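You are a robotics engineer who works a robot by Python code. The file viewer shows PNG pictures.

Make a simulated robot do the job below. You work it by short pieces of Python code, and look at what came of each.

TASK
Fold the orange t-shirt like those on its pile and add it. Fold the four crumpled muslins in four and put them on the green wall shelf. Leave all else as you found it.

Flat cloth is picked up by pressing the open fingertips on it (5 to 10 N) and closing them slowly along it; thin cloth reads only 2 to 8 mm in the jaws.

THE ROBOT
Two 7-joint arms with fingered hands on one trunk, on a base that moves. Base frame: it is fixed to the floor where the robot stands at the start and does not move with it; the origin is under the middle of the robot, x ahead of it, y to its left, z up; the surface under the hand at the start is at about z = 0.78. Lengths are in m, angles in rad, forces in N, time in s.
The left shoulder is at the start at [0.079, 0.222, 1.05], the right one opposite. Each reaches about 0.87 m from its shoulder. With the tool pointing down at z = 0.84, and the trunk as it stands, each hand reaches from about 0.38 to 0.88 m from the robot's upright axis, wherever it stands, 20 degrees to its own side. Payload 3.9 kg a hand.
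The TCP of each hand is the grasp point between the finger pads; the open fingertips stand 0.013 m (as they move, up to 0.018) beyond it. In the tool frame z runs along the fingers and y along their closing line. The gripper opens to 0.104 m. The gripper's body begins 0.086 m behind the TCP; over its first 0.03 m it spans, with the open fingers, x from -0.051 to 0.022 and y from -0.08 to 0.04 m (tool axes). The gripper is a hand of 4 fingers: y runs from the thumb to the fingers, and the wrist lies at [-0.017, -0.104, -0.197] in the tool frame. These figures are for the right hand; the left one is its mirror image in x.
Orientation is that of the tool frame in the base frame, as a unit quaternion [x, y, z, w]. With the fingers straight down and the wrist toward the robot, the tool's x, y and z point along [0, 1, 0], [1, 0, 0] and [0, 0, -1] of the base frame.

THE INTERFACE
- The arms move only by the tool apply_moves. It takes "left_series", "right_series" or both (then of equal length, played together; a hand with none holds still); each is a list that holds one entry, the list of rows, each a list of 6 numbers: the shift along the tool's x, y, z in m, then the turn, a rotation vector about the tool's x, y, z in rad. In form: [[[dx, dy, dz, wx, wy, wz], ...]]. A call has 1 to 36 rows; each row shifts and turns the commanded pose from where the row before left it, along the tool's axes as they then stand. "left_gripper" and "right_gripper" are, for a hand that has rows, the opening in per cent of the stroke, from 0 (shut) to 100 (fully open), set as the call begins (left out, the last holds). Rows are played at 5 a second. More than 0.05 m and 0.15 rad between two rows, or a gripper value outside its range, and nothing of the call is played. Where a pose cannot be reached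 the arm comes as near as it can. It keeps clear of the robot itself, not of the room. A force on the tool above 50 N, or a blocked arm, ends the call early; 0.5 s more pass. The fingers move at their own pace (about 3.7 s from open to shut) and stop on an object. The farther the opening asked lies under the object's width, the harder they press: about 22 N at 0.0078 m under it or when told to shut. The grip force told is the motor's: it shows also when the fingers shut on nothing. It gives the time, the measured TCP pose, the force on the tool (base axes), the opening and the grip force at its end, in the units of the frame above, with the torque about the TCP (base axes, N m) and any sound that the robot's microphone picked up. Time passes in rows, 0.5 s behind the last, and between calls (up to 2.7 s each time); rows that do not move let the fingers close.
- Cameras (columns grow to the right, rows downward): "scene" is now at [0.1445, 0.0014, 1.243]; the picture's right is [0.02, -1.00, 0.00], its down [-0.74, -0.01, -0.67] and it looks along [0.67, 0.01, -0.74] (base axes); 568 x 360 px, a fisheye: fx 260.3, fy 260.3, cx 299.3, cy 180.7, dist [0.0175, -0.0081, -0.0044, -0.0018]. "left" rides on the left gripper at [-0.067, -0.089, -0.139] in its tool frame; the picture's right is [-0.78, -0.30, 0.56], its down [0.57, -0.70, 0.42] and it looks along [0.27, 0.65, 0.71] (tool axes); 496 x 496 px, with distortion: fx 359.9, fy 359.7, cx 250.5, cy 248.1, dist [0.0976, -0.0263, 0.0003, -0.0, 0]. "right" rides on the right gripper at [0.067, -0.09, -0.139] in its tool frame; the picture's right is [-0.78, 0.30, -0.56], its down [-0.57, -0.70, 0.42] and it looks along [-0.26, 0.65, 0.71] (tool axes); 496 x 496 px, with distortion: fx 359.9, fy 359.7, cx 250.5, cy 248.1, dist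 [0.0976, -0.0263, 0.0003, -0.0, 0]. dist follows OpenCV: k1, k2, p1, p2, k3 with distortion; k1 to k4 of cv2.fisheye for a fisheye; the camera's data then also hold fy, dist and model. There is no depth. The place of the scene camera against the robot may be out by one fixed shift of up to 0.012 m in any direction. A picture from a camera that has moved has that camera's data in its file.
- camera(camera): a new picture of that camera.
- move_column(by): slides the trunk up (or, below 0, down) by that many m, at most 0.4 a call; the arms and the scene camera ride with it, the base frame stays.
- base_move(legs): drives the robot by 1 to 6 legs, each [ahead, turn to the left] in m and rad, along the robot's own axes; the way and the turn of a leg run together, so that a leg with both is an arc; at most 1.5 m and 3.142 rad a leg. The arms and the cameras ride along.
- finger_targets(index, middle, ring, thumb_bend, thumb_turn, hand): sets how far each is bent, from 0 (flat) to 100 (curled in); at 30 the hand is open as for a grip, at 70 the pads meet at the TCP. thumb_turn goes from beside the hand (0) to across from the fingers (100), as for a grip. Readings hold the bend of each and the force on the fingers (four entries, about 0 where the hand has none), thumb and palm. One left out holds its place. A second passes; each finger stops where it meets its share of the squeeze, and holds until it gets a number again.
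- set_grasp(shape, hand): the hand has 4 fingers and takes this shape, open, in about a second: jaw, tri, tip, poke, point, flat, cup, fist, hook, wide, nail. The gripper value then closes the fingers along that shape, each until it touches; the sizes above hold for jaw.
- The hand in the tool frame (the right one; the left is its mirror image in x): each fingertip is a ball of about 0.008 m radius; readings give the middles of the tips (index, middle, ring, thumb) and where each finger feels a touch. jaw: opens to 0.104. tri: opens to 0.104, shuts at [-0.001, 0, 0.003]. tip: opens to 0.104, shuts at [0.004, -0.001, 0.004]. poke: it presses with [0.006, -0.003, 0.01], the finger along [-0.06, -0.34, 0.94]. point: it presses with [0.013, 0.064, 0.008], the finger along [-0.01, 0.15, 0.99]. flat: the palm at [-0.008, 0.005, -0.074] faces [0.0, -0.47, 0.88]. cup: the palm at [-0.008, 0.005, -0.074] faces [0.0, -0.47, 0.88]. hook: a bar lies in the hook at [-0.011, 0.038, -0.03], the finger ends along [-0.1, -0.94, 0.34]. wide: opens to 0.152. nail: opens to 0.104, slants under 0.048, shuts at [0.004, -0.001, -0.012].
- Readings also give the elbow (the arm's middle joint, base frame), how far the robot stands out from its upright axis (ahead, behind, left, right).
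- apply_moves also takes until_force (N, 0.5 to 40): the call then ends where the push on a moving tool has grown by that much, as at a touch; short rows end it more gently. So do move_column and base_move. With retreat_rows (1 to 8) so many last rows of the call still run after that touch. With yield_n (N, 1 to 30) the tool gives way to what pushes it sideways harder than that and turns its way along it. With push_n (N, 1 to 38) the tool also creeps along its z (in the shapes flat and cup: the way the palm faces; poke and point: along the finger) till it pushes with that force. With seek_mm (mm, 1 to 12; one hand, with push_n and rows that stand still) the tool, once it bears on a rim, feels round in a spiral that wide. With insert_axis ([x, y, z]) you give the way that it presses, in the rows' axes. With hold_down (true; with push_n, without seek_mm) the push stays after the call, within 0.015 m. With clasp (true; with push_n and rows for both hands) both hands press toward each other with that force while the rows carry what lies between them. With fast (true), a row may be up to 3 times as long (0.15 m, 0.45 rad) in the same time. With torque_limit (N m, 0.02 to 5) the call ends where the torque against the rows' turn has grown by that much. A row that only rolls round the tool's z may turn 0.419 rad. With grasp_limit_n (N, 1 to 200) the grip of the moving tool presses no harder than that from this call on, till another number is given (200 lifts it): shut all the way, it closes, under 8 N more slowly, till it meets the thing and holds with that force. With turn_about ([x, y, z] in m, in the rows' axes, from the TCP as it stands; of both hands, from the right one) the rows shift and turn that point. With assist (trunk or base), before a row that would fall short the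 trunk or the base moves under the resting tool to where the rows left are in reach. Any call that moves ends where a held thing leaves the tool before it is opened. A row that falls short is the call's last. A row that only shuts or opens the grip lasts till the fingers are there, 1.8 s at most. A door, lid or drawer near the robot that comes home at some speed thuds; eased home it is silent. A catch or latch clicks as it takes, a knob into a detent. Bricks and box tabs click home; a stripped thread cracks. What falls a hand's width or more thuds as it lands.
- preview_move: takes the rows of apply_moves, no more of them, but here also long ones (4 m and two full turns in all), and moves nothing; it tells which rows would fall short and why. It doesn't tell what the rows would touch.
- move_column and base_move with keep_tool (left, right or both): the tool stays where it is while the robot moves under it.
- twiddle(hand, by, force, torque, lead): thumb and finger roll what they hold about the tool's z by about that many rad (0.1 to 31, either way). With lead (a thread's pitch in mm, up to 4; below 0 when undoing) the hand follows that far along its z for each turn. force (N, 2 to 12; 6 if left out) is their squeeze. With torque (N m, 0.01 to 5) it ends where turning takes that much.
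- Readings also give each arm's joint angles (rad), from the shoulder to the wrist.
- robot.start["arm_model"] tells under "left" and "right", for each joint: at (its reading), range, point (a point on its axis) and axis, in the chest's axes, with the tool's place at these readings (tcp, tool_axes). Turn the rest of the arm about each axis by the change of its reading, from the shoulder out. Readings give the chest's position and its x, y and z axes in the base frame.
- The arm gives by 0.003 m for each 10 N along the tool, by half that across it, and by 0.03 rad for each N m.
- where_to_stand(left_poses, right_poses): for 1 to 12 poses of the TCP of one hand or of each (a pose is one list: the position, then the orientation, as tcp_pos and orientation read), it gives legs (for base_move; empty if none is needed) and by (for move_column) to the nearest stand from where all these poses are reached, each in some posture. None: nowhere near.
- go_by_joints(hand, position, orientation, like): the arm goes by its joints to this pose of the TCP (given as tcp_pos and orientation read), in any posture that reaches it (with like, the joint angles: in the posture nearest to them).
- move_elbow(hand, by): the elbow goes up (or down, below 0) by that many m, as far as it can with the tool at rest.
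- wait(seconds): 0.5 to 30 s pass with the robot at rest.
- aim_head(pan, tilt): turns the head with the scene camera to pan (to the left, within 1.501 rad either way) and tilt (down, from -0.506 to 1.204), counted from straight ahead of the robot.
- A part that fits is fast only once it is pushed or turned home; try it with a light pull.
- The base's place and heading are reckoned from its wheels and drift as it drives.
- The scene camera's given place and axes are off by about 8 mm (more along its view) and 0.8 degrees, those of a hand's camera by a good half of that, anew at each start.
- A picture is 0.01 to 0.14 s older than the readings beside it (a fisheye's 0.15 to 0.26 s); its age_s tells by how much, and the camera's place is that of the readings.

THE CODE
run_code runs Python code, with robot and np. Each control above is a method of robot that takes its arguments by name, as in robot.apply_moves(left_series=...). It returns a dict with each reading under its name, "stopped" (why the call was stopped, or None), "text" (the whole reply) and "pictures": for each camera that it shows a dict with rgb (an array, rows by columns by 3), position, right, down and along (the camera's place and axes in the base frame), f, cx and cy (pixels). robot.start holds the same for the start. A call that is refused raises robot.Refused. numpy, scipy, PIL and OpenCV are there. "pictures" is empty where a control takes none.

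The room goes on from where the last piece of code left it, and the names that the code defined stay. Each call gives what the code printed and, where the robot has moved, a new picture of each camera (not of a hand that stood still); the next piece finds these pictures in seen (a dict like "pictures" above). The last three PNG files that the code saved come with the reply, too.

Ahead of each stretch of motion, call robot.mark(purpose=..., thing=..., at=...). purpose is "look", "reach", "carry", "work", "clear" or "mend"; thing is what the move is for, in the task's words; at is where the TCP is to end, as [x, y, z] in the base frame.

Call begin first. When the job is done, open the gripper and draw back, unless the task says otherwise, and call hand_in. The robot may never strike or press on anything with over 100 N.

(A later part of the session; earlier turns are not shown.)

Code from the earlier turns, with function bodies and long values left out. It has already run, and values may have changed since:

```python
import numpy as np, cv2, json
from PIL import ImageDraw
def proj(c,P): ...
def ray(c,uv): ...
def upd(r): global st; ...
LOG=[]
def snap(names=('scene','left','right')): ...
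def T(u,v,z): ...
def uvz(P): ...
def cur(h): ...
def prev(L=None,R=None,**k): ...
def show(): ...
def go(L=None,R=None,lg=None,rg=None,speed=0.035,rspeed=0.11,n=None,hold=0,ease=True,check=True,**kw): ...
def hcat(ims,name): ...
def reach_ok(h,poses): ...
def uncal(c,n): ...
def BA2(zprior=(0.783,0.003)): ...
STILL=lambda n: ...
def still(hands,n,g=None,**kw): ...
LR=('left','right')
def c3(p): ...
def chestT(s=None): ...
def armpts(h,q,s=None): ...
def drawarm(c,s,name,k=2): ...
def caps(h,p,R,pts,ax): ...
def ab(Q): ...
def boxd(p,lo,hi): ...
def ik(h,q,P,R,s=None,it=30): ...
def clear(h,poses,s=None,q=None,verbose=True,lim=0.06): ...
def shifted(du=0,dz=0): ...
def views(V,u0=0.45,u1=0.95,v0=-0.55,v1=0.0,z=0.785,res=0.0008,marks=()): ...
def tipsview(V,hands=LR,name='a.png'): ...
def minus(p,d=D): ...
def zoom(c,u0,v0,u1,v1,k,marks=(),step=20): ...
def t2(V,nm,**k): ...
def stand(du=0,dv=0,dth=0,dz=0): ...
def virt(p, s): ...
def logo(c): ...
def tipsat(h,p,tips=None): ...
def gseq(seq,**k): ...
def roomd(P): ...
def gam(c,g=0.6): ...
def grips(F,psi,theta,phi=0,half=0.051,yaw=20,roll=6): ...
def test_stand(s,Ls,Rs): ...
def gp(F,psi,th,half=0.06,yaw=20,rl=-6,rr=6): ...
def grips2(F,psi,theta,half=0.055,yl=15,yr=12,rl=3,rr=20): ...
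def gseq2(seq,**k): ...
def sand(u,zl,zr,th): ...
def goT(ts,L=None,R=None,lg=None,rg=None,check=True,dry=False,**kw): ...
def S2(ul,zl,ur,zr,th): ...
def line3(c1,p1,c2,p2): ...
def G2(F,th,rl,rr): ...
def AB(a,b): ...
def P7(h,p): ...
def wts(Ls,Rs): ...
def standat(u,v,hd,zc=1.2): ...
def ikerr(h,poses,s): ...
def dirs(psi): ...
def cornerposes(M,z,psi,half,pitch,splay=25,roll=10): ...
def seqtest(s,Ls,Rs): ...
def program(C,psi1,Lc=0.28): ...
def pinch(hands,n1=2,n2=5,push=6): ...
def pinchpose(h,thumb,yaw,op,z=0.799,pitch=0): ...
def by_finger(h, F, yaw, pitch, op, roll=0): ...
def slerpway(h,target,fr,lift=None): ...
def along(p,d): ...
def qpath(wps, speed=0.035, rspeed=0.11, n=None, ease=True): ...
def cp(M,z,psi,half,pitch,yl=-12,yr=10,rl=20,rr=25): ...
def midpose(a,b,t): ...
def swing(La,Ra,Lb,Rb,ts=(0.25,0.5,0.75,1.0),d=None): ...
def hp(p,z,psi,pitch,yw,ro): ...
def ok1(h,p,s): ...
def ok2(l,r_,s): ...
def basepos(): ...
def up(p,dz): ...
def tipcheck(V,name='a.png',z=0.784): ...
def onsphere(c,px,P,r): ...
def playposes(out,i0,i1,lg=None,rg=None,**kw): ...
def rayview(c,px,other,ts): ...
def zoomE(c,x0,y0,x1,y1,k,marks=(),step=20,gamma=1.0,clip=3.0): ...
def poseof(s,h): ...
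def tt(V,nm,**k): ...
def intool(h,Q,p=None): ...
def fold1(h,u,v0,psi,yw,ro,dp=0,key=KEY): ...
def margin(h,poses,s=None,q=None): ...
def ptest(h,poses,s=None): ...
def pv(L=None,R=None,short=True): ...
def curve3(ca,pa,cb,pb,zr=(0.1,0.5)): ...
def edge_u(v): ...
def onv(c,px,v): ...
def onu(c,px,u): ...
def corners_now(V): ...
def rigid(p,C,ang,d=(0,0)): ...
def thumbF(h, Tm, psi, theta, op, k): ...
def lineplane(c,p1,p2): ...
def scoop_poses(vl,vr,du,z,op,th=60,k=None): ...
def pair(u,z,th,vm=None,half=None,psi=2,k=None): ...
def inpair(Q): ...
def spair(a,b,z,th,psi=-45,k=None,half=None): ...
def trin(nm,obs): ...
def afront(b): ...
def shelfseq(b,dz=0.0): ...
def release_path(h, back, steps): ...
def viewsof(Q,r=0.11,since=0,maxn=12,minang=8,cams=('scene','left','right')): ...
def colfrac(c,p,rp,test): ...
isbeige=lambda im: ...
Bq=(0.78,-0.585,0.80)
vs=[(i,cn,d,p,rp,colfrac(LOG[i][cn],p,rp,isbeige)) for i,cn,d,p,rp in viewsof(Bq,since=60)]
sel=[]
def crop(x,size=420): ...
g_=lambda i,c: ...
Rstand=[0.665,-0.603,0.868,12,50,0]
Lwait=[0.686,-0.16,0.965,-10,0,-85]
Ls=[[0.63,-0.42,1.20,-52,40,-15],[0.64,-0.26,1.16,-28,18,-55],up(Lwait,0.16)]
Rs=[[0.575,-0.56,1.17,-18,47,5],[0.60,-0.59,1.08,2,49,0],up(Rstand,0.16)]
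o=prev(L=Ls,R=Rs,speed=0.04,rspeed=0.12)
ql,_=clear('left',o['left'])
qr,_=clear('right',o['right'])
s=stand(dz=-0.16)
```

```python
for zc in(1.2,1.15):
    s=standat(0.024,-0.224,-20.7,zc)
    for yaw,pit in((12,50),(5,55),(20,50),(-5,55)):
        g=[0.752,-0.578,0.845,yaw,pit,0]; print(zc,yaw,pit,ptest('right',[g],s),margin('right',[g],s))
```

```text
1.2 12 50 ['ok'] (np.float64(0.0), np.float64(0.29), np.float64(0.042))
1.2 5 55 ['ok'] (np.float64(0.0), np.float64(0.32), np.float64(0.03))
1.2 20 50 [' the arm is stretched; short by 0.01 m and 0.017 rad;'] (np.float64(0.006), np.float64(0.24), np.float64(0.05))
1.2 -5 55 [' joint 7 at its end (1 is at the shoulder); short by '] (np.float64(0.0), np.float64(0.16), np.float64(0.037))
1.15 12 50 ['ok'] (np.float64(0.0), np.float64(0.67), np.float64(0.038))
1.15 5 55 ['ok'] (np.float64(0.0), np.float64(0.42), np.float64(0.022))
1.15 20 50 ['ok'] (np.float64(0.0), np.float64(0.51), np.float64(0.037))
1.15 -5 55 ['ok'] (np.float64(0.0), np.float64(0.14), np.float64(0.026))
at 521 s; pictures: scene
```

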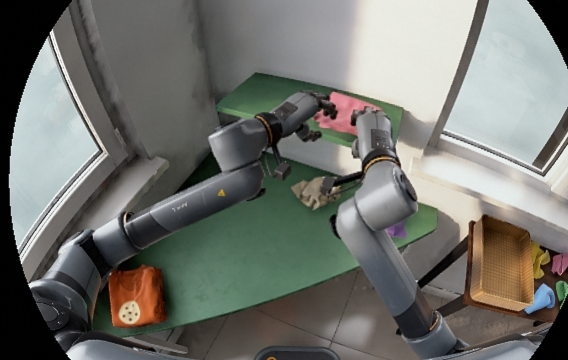

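```python
robot.mark(purpose='reach',thing='beige muslin',at=list(T(0.75,-0.578,0.845)))
upd(robot.base_move(legs=[[-0.10,0.0]])); print(basepos())
VS=snap()
for h in LR: print(h,np.round(ab(cur(h)[:3]),3),np.round([ab(t)[0] for t in tipsat(h,cur(h))],3))
assert max(ab(t)[0] for h in LR for t in tipsat(h,cur(h)))<0.80
upd(robot.move_column(by=-0.17))
V=snap(); show()
zoomE(VS['scene'],280,55,400,145,8,step=10).save('a.png')
```

```text
[  0.024  -0.226 -21.028]
left [0.737 0.066] [0.753 0.76  0.765 0.723]
right [ 0.741 -0.011] [0.757 0.764 0.769 0.726]
left [  0.567   -0.4742   1.0289 -63.9331  46.0126  -1.8903] F [0.8, 0.2, 0.4] open 0.0341 grip 0.1 ff [0.0, 0.0, 0.1, 0.1, 0.0, 0.1] elb [0.39  0.052 1.018] q [0.572, 0.764, -0.857, 1.995, 0.04, -0.386, 0.92]
right [  0.5155  -0.531    1.0277 -29.6313  46.2159   7.6465] F [0.3, -0.3, 0.0] open 0.0345 grip 0.0 ff [0.0, 0.0, 0.1, 0.0, 0.1, 0.0] elb [ 0.024 -0.518  0.904] q [0.026, 0.225, -0.562, 2.178, -0.747, -0.935, 0.918]
clock 525.8 chest [0.1017, -0.2035, 1.1884] base [0.1017, -0.2031, -0.007]
at 526 s; pictures: scene, right, left, a.png
```

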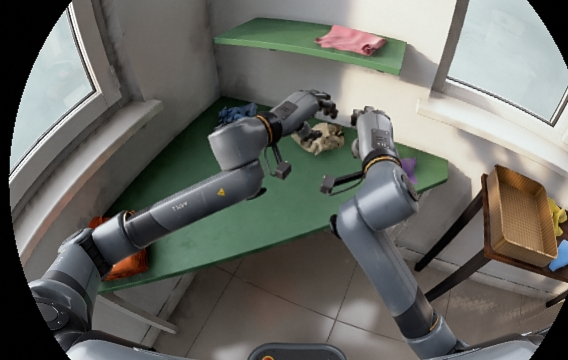

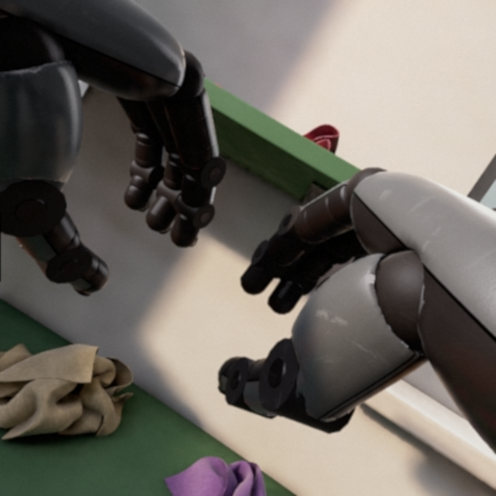

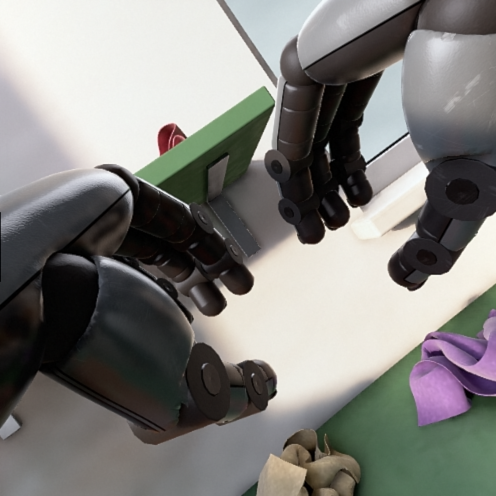

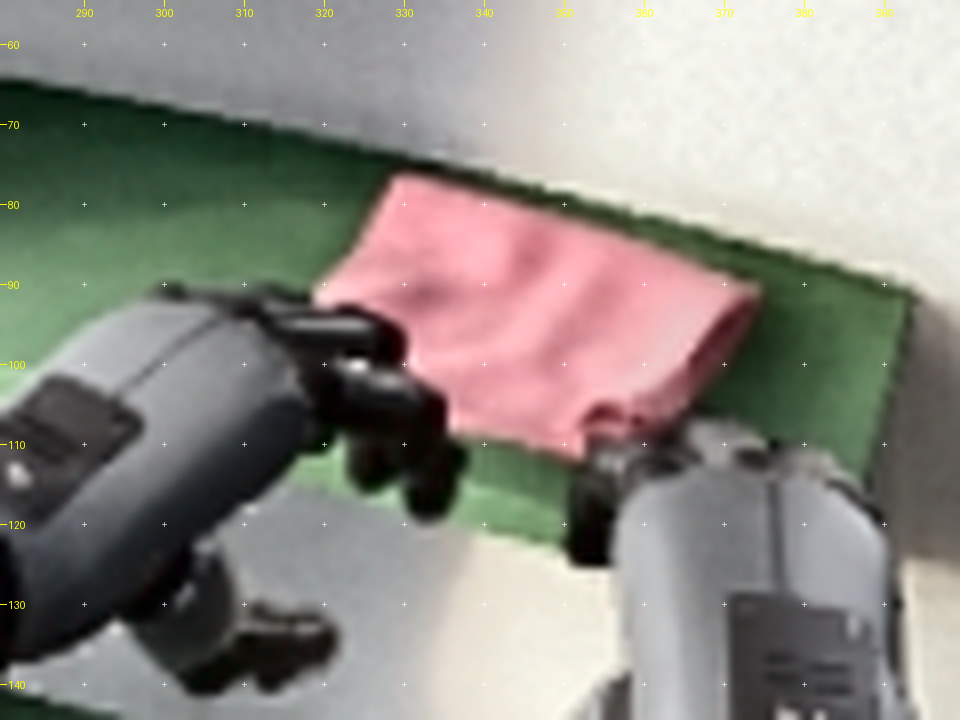

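```python
Rstand=[0.668,-0.602,0.866,12,50,0]; Lwait=[0.585,-0.13,0.97,-10,0,-85]
Ls=[[0.56,-0.33,1.03,-42,28,-35],Lwait]
Rs=[[0.58,-0.575,0.94,-6,48,3],Rstand]
o=prev(L=Ls,R=Rs,speed=0.04,rspeed=0.12); ql,_=clear('left',o['left']); qr,_=clear('right',o['right'])
go(L=Ls,R=Rs,speed=0.04,rspeed=0.12,lg=32,rg=30)
V=snap(); show()
zoomE(V['right'],60,180,400,480,3.2,step=20).save('a.png')
```

```text
16 rows: ['every row is in reach']
left ikerr 0.000 {}
right ikerr 0.000 {'table': (0.058, 'wrist', 15)}
left [  0.5846  -0.1301   0.9687  -9.9519   0.1161 -85.0617] F [0.7, -0.8, 0.7] open 0.0338 grip 0.1 ff [0.0, 0.0, 0.0, 0.0, 0.0, 0.1] elb [0.312 0.208 1.227] q [0.532, 1.761, -1.408, 2.053, 1.07, 0.824, 1.663]
right [ 0.6686 -0.6034  0.8653 11.7212 49.5997 -0.113 ] F [-0.1, -0.4, -0.2] open 0.0313 grip 0.1 ff [0.0, 0.1, 0.1, 0.0, 0.1, 0.0] elb [ 0.12  -0.614  0.964] q [0.452, 0.471, -0.565, 1.155, -0.211, 0.237, 0.838]
clock 529.5 chest [0.1022, -0.2034, 1.1884] base [0.1017, -0.2031, -0.007]
at 529 s; pictures: scene, right, left, a.png
```

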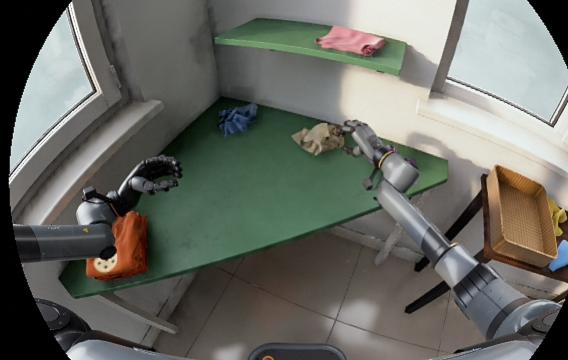

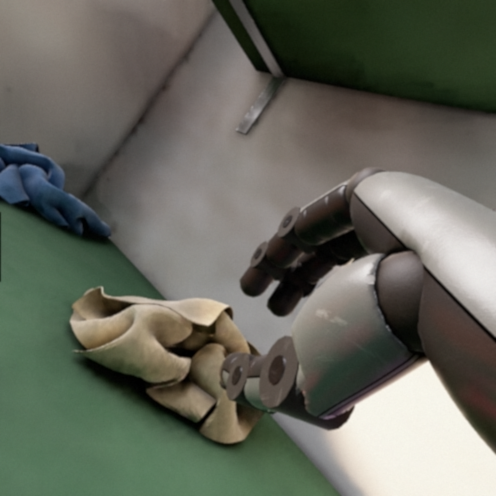

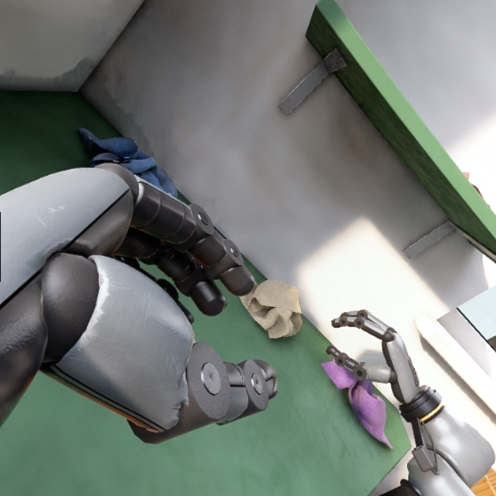

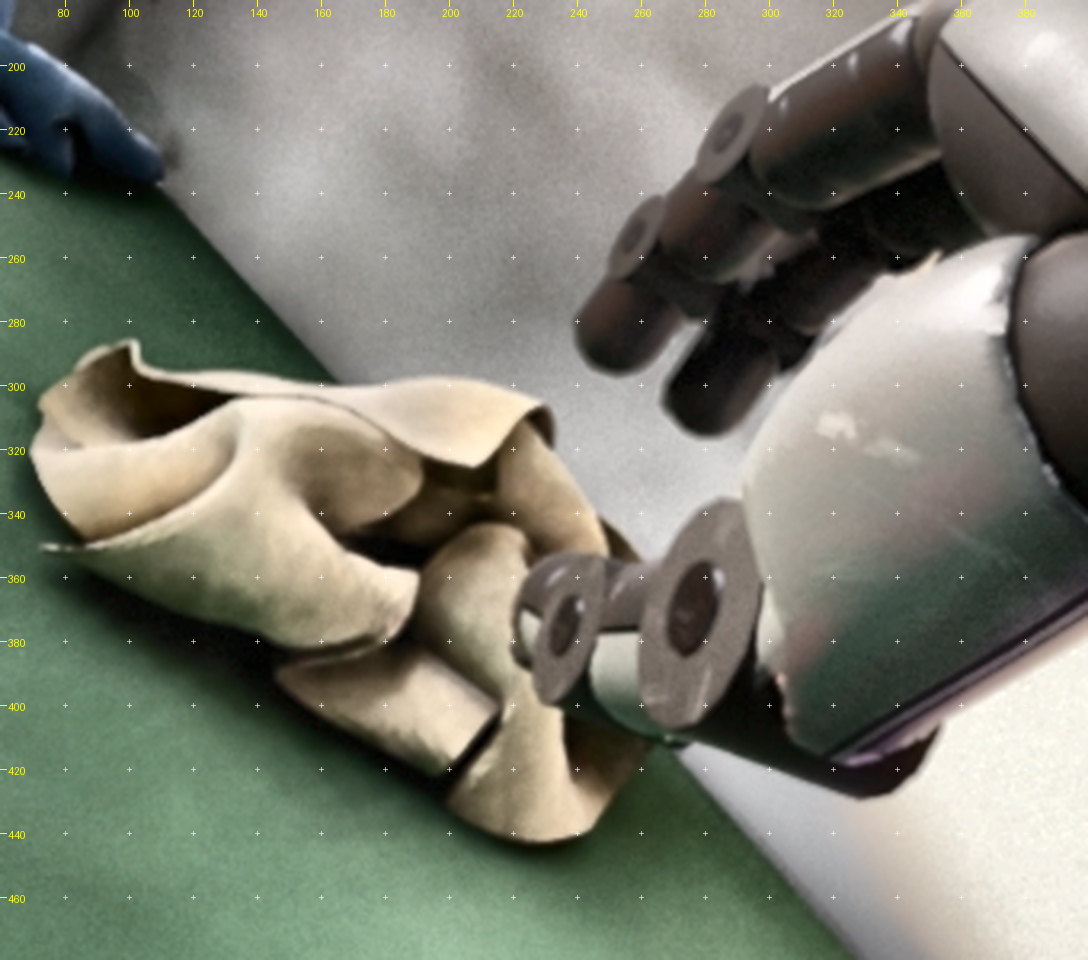

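```python
Vp=LOG[-2]
hcat([zoomE(Vp['right'],0,330,150,450,5,step=10),zoomE(V['left'],230,265,320,350,7,step=10)],'a.png')
Cb=trin('corner',[(V['right'],(208,325)),(Vp['right'],(91,383))])
Cb2=trin('corner',[(V['right'],(208,325)),(g_(138,'right'),(414,408)),(g_(128,'right'),(413,116)),(Vp['right'],(91,383))])
print(intool('right',Cb),intool('right',Cb2),proj(V['left'],T(*Cb)))
print(trin('far',[(V['right'],(227,305)),(Vp['right'],(98,348))]))
print(trin('below',[(V['right'],(212,343)),(g_(138,'right'),(412,411)),(g_(128,'right'),(402,114))]))
```

```text
corner [ 0.727 -0.588  0.838] ab [0.93  0.099] [[-1.7, 0.4], [1.1, -0.6]]
corner [ 0.734 -0.59   0.839] ab [0.936 0.102] [[1.4, -0.8], [-6.4, 3.1], [0.7, 2.1], [1.9, -4.6]]
[0.0034 0.0187 0.0637] [0.0004 0.0227 0.0679] [303.581  315.7624]
far [ 0.774 -0.596  0.85 ] ab [0.969 0.126] [[0.5, -0.0], [-0.3, 0.1]]
[ 0.7743 -0.596   0.8504]
below [ 0.763 -0.604  0.824] ab [0.967 0.112] [[3.2, -0.4], [-4.1, -2.2], [0.3, 1.5]]
[ 0.7633 -0.6044  0.8236]
at 529 s; pictures: a.png
```

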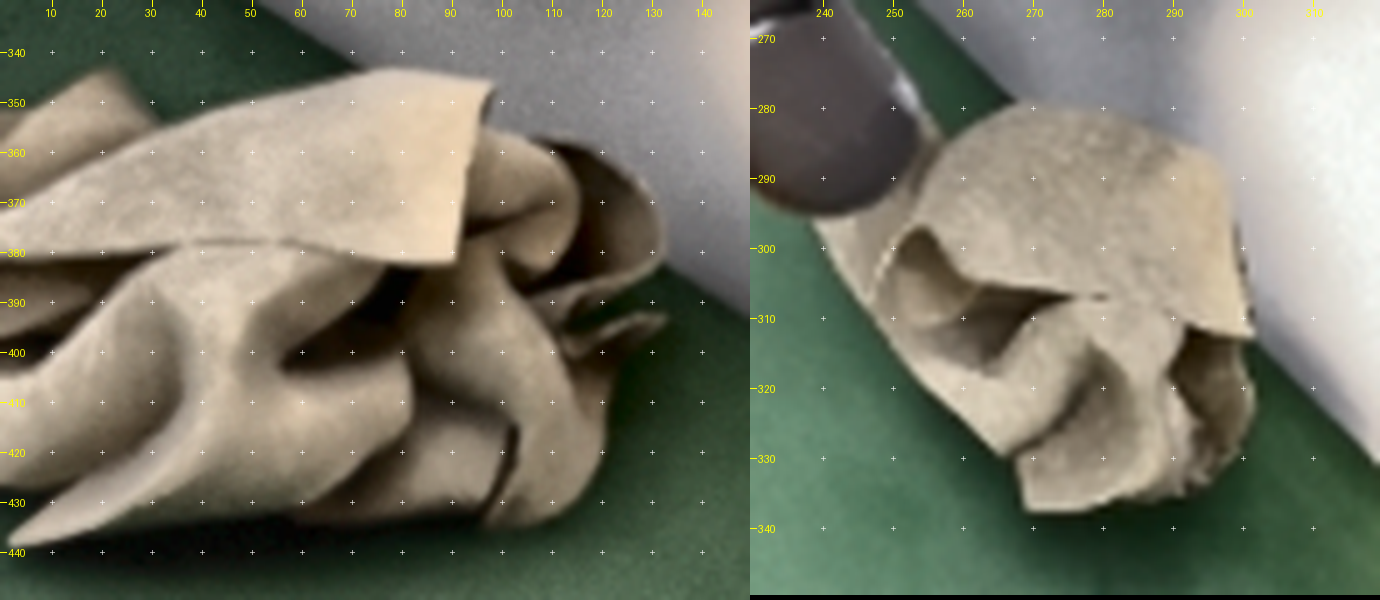

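```python
def bythumb(Tm,ori,op): return np.array(along(list(Tm)+list(ori),[0,op/2+0.009,-0.002]))
ori=[12,50,0]
Rs=[bythumb((0.70,-0.592,0.828),ori,0.031),bythumb((0.741,-0.583,0.826),ori,0.031)]
o=prev(R=Rs,speed=0.02); clear('right',o['right'])
go(R=Rs,speed=0.02)
V=snap(); show()
hcat([zoomE(V['right'],100,220,340,460,3.6,step=20),zoomE(V['left'],230,255,350,365,7,step=10)],'a.png')
```

```text
7 rows: ['every row is in reach']
right ikerr 0.000 {'table': (0.044, 'wrist', 4)}
left [  0.5853  -0.1298   0.9691 -10.0014   0.0623 -84.9967] F [1.1, -0.5, 0.9] open 0.0338 grip 0.1 ff [0.1, 0.0, 0.0, 0.0, 0.1, 0.0] elb [0.312 0.208 1.227] q [0.532, 1.761, -1.408, 2.051, 1.068, 0.822, 1.665]
right [ 0.7547 -0.5794  0.8465 12.1094 50.3039  0.2425] F [0.1, -0.5, 0.2] open 0.0313 grip 0.2 ff [0.1, 0.1, 0.1, 0.1, 0.0, 0.0] elb [ 0.232 -0.549  1.01 ] q [0.812, 0.188, -0.581, 0.483, -0.072, 0.464, 0.665]
clock 531.4 chest [0.1022, -0.2033, 1.1884] base [0.1017, -0.2031, -0.007]
at 531 s; pictures: scene, right, a.png
```

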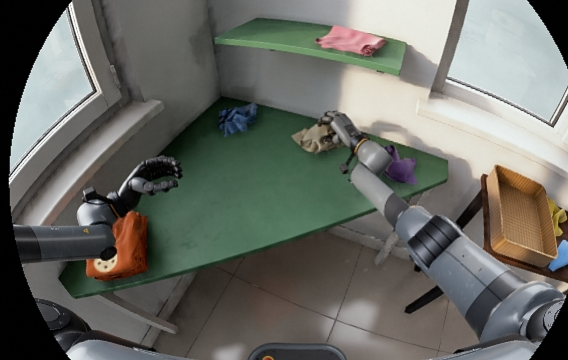

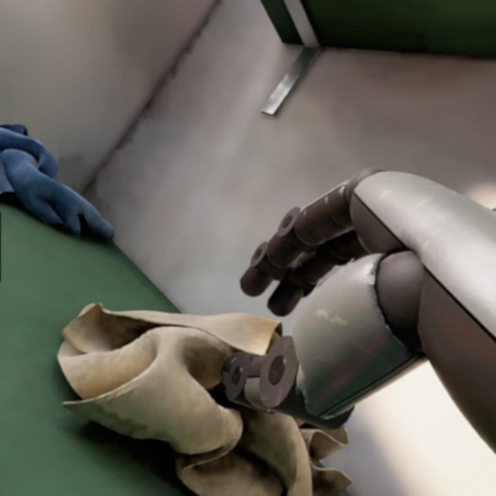

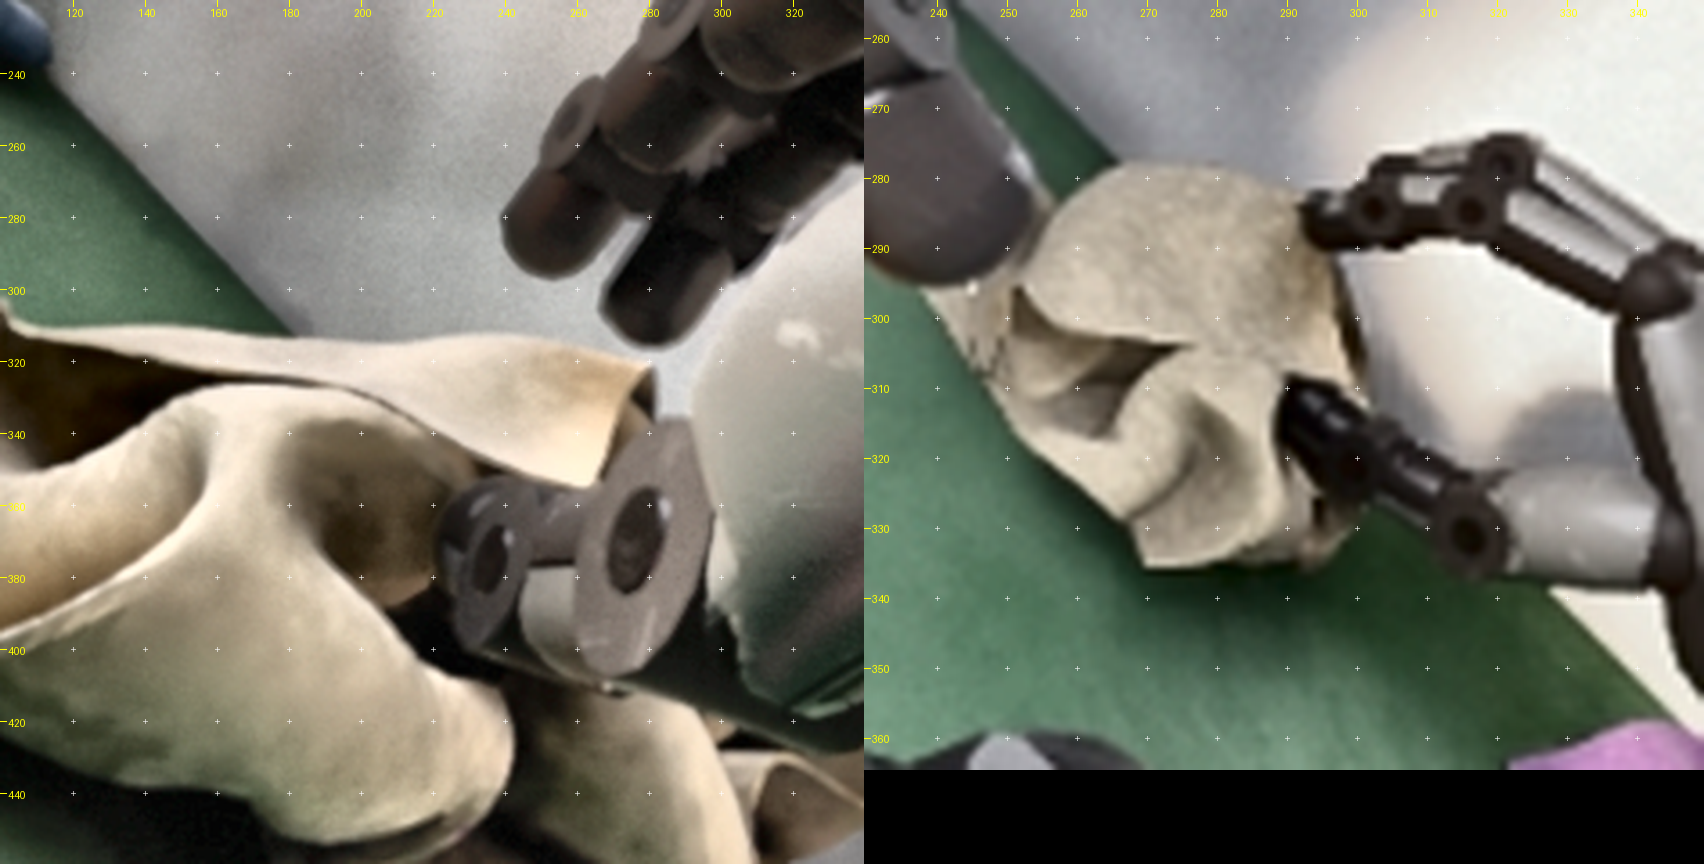

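```python
Cb=trin('corner',[(V['right'],(263,355)),(LOG[-2]['right'],(208,325)),(Vp['right'],(91,383))])
Cb=trin('corner',[(V['right'],(263,355)),(V['left'],(299.5,309.5))])
Ed=trin('edge pt',[(V['right'],(232,347)),(V['left'],(289,307.5))])
for tp in tipsat('right',cur('right')): print(np.round(tp,3),np.round(proj(V['left'],T(*tp)),1),np.round(proj(V['right'],T(*tp)),1))
```

```text
corner [ 0.725 -0.585  0.841] ab [0.926 0.098] [[3.1, 8.3], [-2.8, -3.7], [0.5, -1.2]]
corner [ 0.741 -0.586  0.839] ab [0.939 0.11 ] [[-1.7, 1.4], [0.4, -0.3]]
edge pt [ 0.751 -0.573  0.829] ab [0.937 0.126] [[-4.6, 3.7], [1.2, -1.0]]
[ 0.77  -0.566  0.862] [297.2 287.2] [252.3 284.7]
[ 0.775 -0.586  0.862] [301.2 286.9] [280.4 303.9]
[ 0.777 -0.607  0.864] [306.7 287.2] [312.1 321.7]
[ 0.743 -0.582  0.825] [292.8 312.3] [236.6 373.6]
at 531 s; pictures: none, as the robot has not moved
```

```python
tip=tipsat('right',cur('right'))[3]
d=ray(V['right'],[(263,355)])[0]; d/=np.linalg.norm(d)
for t in np.arange(0.15,0.20,0.005):
    Q=V['right']['position']+d*t; print(np.round(uvz(Q)-tip,3),np.round(proj(V['left'],Q),1),np.round(proj(LOG[-2]['right'],Q),1),np.round(proj(V['scene'],Q),1))
print(np.round(proj(V['scene'],T(*tip)),1))
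hcat([zoomE(LOG[-2]['scene'],300,110,360,165,12,step=10),zoomE(V['scene'],300,110,360,165,12,step=10)],'a.png')
```

```text
[-0.027  0.002  0.019] [307.8 319.5] [200.9 314.6] [329.4 137.5]
[-0.022  0.001  0.018] [306.4 317.5] [202.1 315.3] [329.1 136.7]
[-0.018 -0.001  0.017] [305.  315.5] [203.4 316. ] [328.8 135.9]
[-0.013 -0.002  0.016] [303.6 313.5] [204.5 316.6] [328.5 135.1]
[-0.008 -0.003  0.016] [302.3 311.6] [205.6 317.3] [328.2 134.4]
[-0.003 -0.004  0.015] [300.9 309.7] [206.7 317.9] [327.9 133.6]
[ 0.002 -0.005  0.014] [299.6 307.8] [207.7 318.5] [327.6 132.9]
[ 0.006 -0.007  0.013] [298.3 305.9] [208.7 319. ] [327.3 132.2]
[ 0.011 -0.008  0.012] [297.  304.1] [209.7 319.6] [327.1 131.4]
[ 0.016 -0.009  0.011] [295.7 302.3] [210.6 320.1] [326.8 130.7]
[ 0.021 -0.01   0.01 ] [294.5 300.5] [211.5 320.6] [326.5 130. ]
[326.  136.7]
at 531 s; pictures: a.png
```

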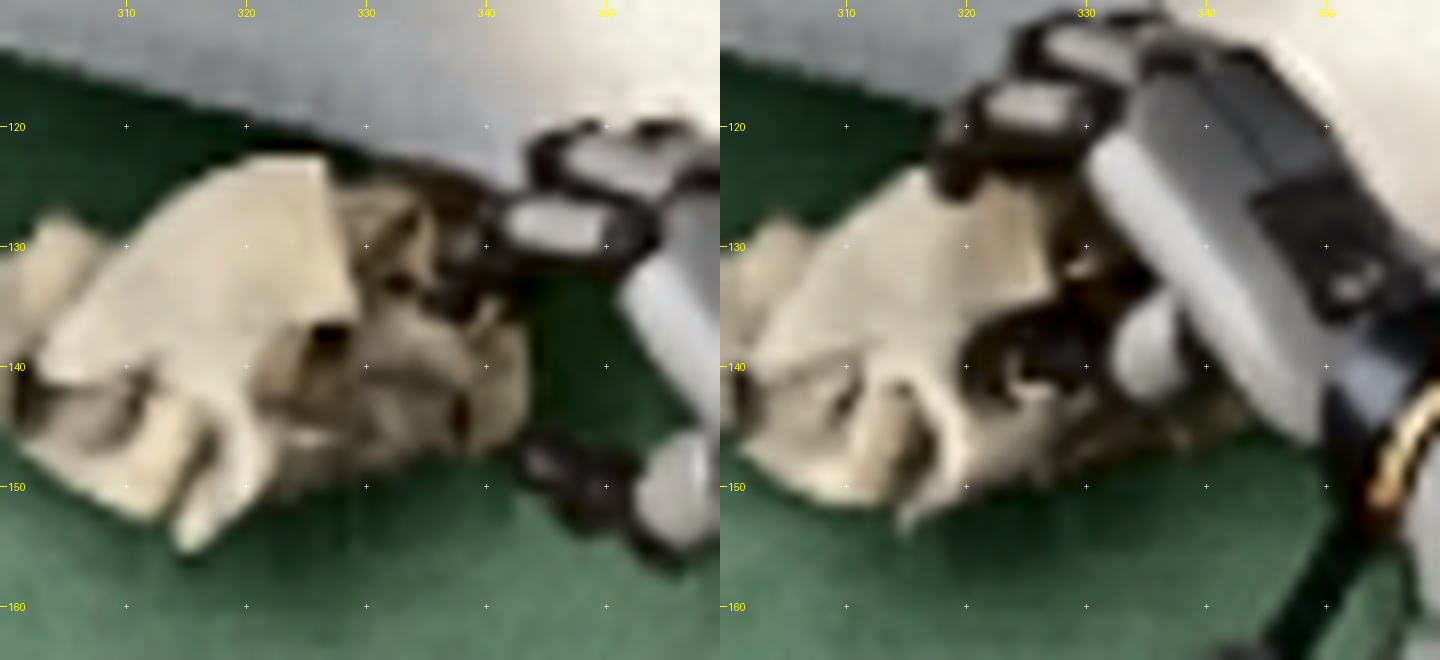

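```python
Rs=[bythumb((0.746,-0.583,0.828),ori,0.022),bythumb((0.748,-0.583,0.833),ori,0.006),bythumb((0.748,-0.583,0.835),ori,0.0),bythumb((0.748,-0.583,0.835),ori,0.0)]
goT([0.4,1.0,1.2,1.6],R=Rs,rg=0)
V=snap(); show()
hcat([zoomE(V['right'],100,220,340,460,3.6,step=20),zoomE(V['left'],230,255,350,365,7,step=10)],'a.png')
```

```text
left [  0.5853  -0.1298   0.969  -10.0665   0.1218 -84.9472] F [1.2, -0.4, 0.9] open 0.0338 grip 0.0 ff [0.0, 0.0, 0.1, 0.1, 0.0, 0.1] elb [0.312 0.208 1.227] q [0.532, 1.761, -1.408, 2.051, 1.068, 0.822, 1.665]
right [ 0.752  -0.5816  0.8428 12.4646 49.9955 -0.3877] F [0.2, -0.1, 0.1] open 0.0 grip 22.2 ff [0.1, 0.0, 0.1, 0.1, 0.0, 0.0] elb [ 0.23  -0.55   1.008] q [0.803, 0.194, -0.581, 0.492, -0.079, 0.461, 0.663]
clock 533.5 chest [0.1022, -0.2033, 1.1884] base [0.1017, -0.2031, -0.007]
at 533 s; pictures: scene, right, a.png
```

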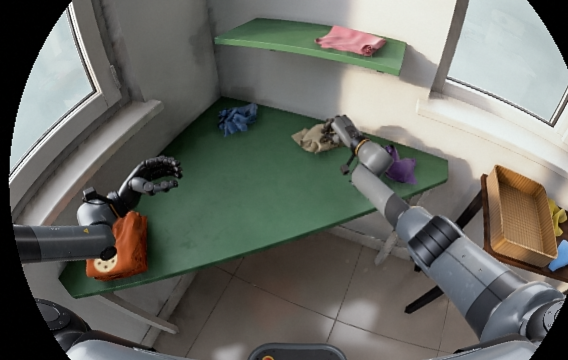

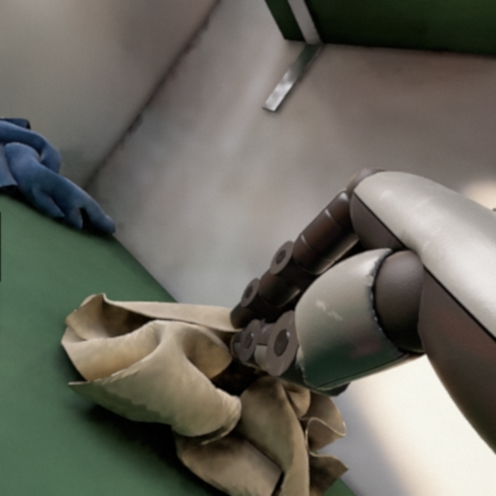

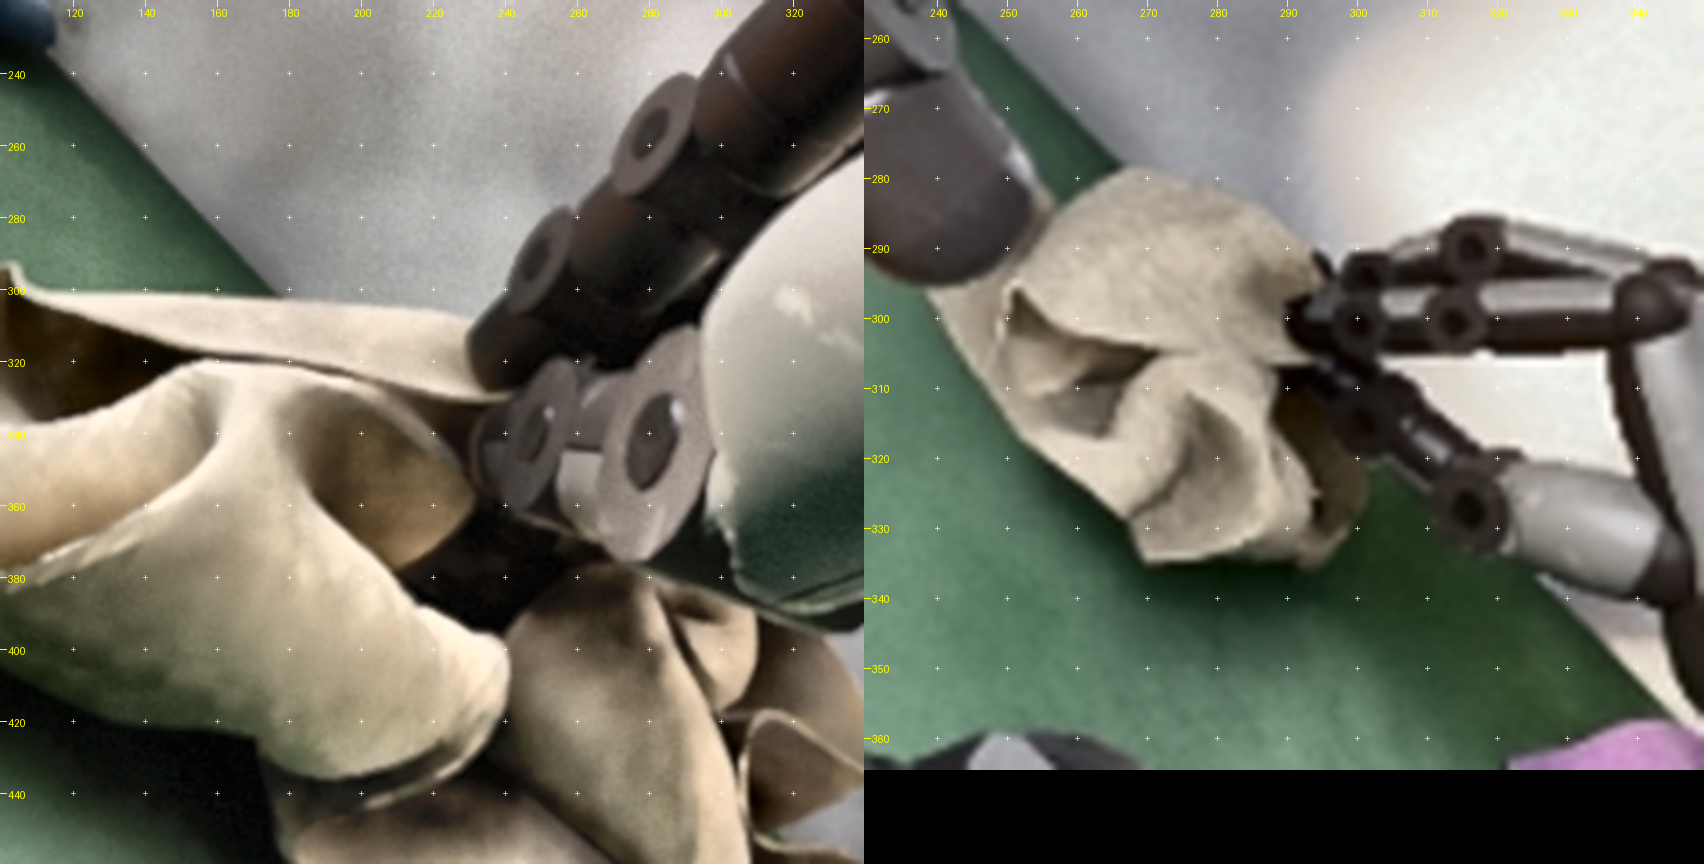

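```python
Rs=[[0.72,-0.555,0.92,12,48,0],[0.64,-0.46,1.05,12,46,0],[0.61,-0.38,1.17,12,45,0],[0.60,-0.345,1.235,12,45,0]]
o=prev(R=Rs,speed=0.035); clear('right',o['right'])
robot.mark(purpose='work',thing='beige muslin',at=list(T(*Rs[-1][:3])))
go(R=Rs,speed=0.035,hold=4)
V=snap(); show()
hcat([zoomE(V['left'],166,130,496,496,2.4,step=20),zoomE(V['scene'],220,40,340,250,4.2,step=10)],'a.png')
```

```text
16 rows: ['every row is in reach']
right ikerr 0.000 {'shelf': (0.031, 'knuckle', 6), 'bracket': (0.056, 'knuckle', 2), 'table': (0.052, 'wrist', 0)}
left [  0.5853  -0.1299   0.969  -10.0665   0.1218 -84.9472] F [1.1, -0.3, 0.7] open 0.0338 grip 0.1 ff [0.0, 0.0, 0.1, 0.0, 0.0, 0.1] elb [0.312 0.208 1.227] q [0.532, 1.761, -1.408, 2.051, 1.068, 0.822, 1.665]
right [ 0.6005 -0.3453  1.2347 11.4698 44.9317  0.1438] F [0.5, -0.3, -0.4] open 0.0 grip 22.5 ff [0.0, 0.0, 0.2, 0.1, 0.1, 0.0] elb [ 0.227 -0.668  1.144] q [1.166, 0.728, -0.888, 2.108, 0.281, -1.054, 1.124]
clock 537.5 chest [0.1022, -0.2033, 1.1884] base [0.1017, -0.2031, -0.007]
at 538 s; pictures: scene, right, a.png
```

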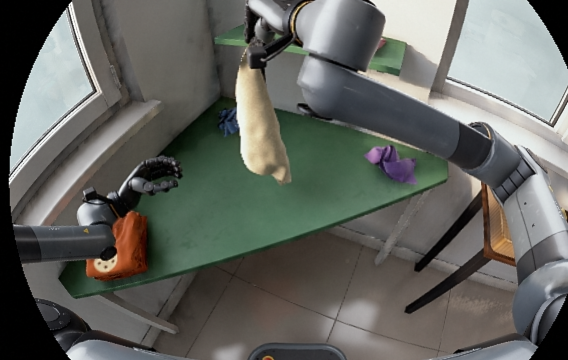

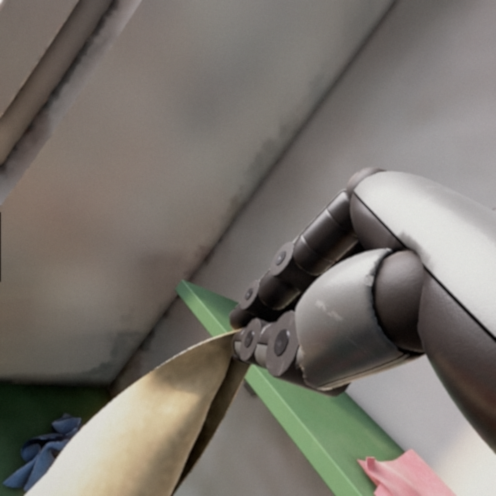

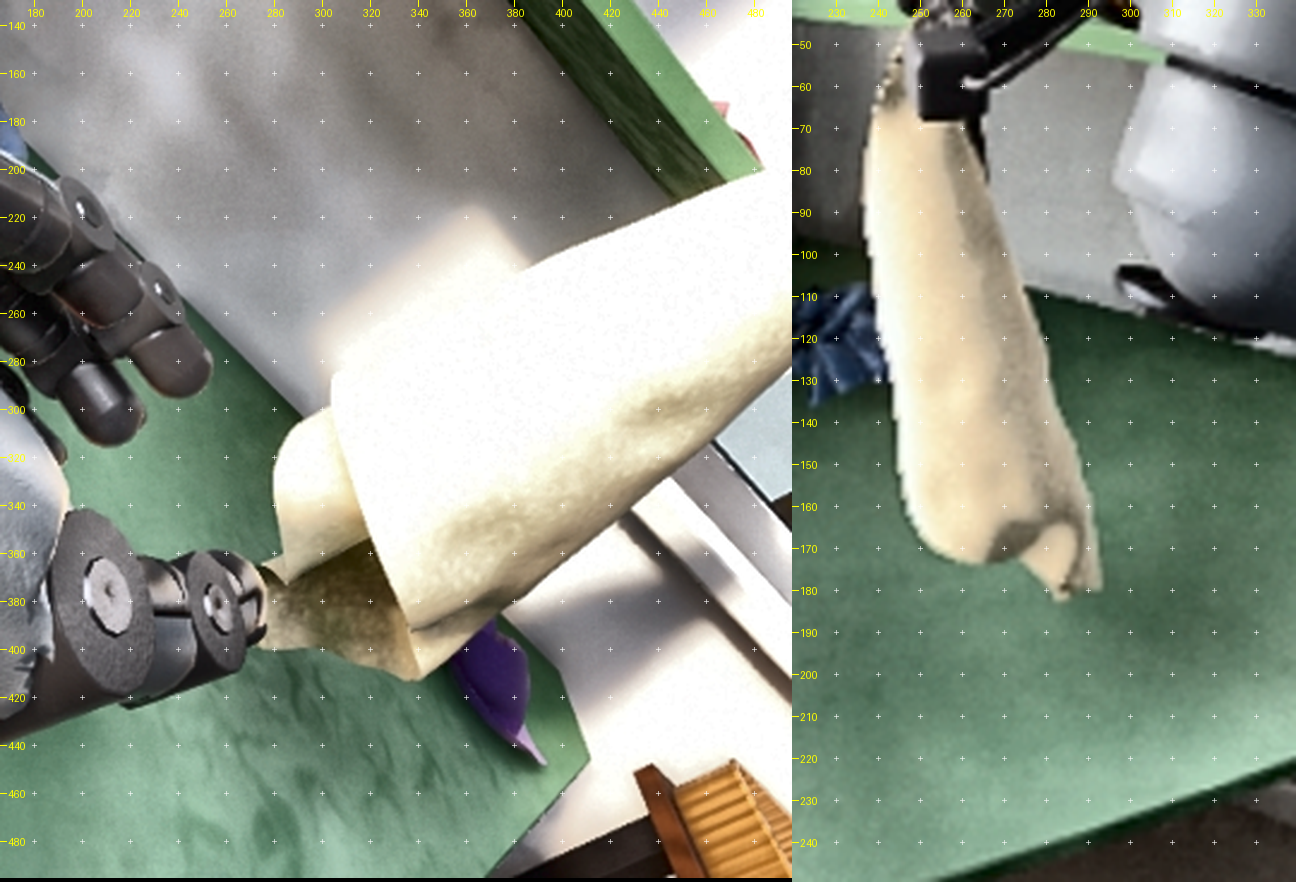

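```python
V=snap()
G=np.array(cur('right')[:3])
def zoomG(c,x0,y0,x1,y1,k,g=3.0,step=20):
    d=dict(c); d['rgb']=(255*(c['rgb']/255.)**g).astype(np.uint8); return zoom(d,x0,y0,x1,y1,k,(),step)
hcat([zoomG(V['left'],230,170,496,440,3.2,g=5),zoomE(V['scene'],220,100,320,200,8,step=10)],'a.png')
for px in((304,290),(336,393),(340,412),(285,372)):
    print(px,onsphere(V['left'],px,G,0.285))
for q,e in curve3(V['left'],[(304,290),(312,325),(322,360),(336,393)],V['scene'],[(245,140),(246,158),(250,168),(258,173),(266,173),(268,167),(273,163)],zr=(0.2,0.5)): print(np.round(q,3),round(e,1),np.linalg.norm(q-G).round(3))
```

```text
(304, 290) [array([ 0.616, -0.214,  0.982]), array([ 0.645, -0.285,  0.96 ])]
(336, 393) None
(340, 412) None
(285, 372) None
[ 0.655 -0.311  0.951] 0.0 0.291
[ 0.62  -0.305  0.943] 0.0 0.295
[ 0.59  -0.305  0.935] 0.0 0.303
[ 0.565 -0.339  0.918] 1.2 0.318
at 541 s; pictures: a.png
```

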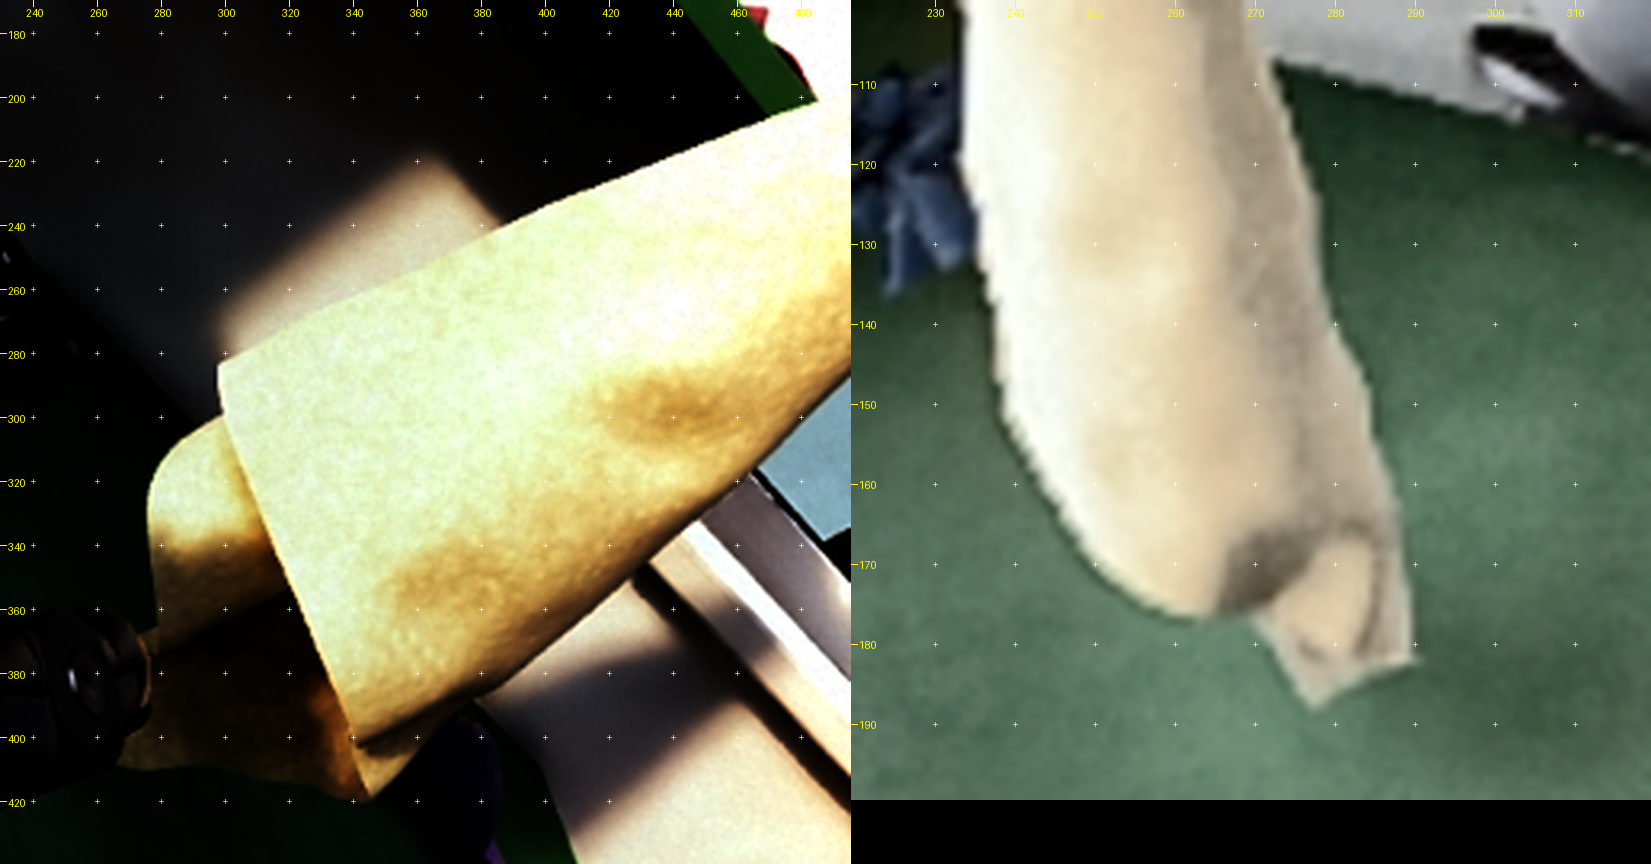

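```python
Rh=[0.615,-0.325,1.24,92,41,0]
o=prev(R=[Rh],L=[cur('left')],speed=0.035,rspeed=0.1); clear('right',o['right'])
robot.mark(purpose='reach',thing='beige muslin',at=list(T(0.565,-0.28,0.965)))
Lw=[0.565,-0.145,0.968,-5,0,-85]
go(R=[Rh],L=[Lw],speed=0.035,rspeed=0.1,hold=3)
V=snap(); show()
hcat([zoomG(V['left'],196,130,496,470,2.7,g=2),zoomE(V['scene'],190,40,310,230,4.8,step=10)],'a.png')
```

```text
17 rows: ['every row is in reach']
right ikerr 0.000 {}
left [  0.5652  -0.1448   0.9673  -5.0955  -0.0155 -85.0238] F [1.5, -0.3, 0.7] open 0.0338 grip 0.0 ff [0.0, 0.0, 0.1, 0.1, 0.0, 0.0] elb [0.306 0.21  1.237] q [0.504, 1.803, -1.391, 2.211, 1.3, 0.782, 1.428]
right [ 0.6156 -0.3247  1.2403 92.2447 40.8807  0.0983] F [-0.2, -0.1, -0.4] open 0.0 grip 22.6 ff [0.0, 0.0, 0.1, 0.0, 0.0, 0.1] elb [ 0.303 -0.563  1.225] q [1.543, 0.363, -0.534, 0.798, 2.304, -1.52, -1.051]
clock 546.7 chest [0.1022, -0.2033, 1.1881] base [0.1017, -0.2031, -0.007]
at 547 s; pictures: scene, right, left, a.png
```

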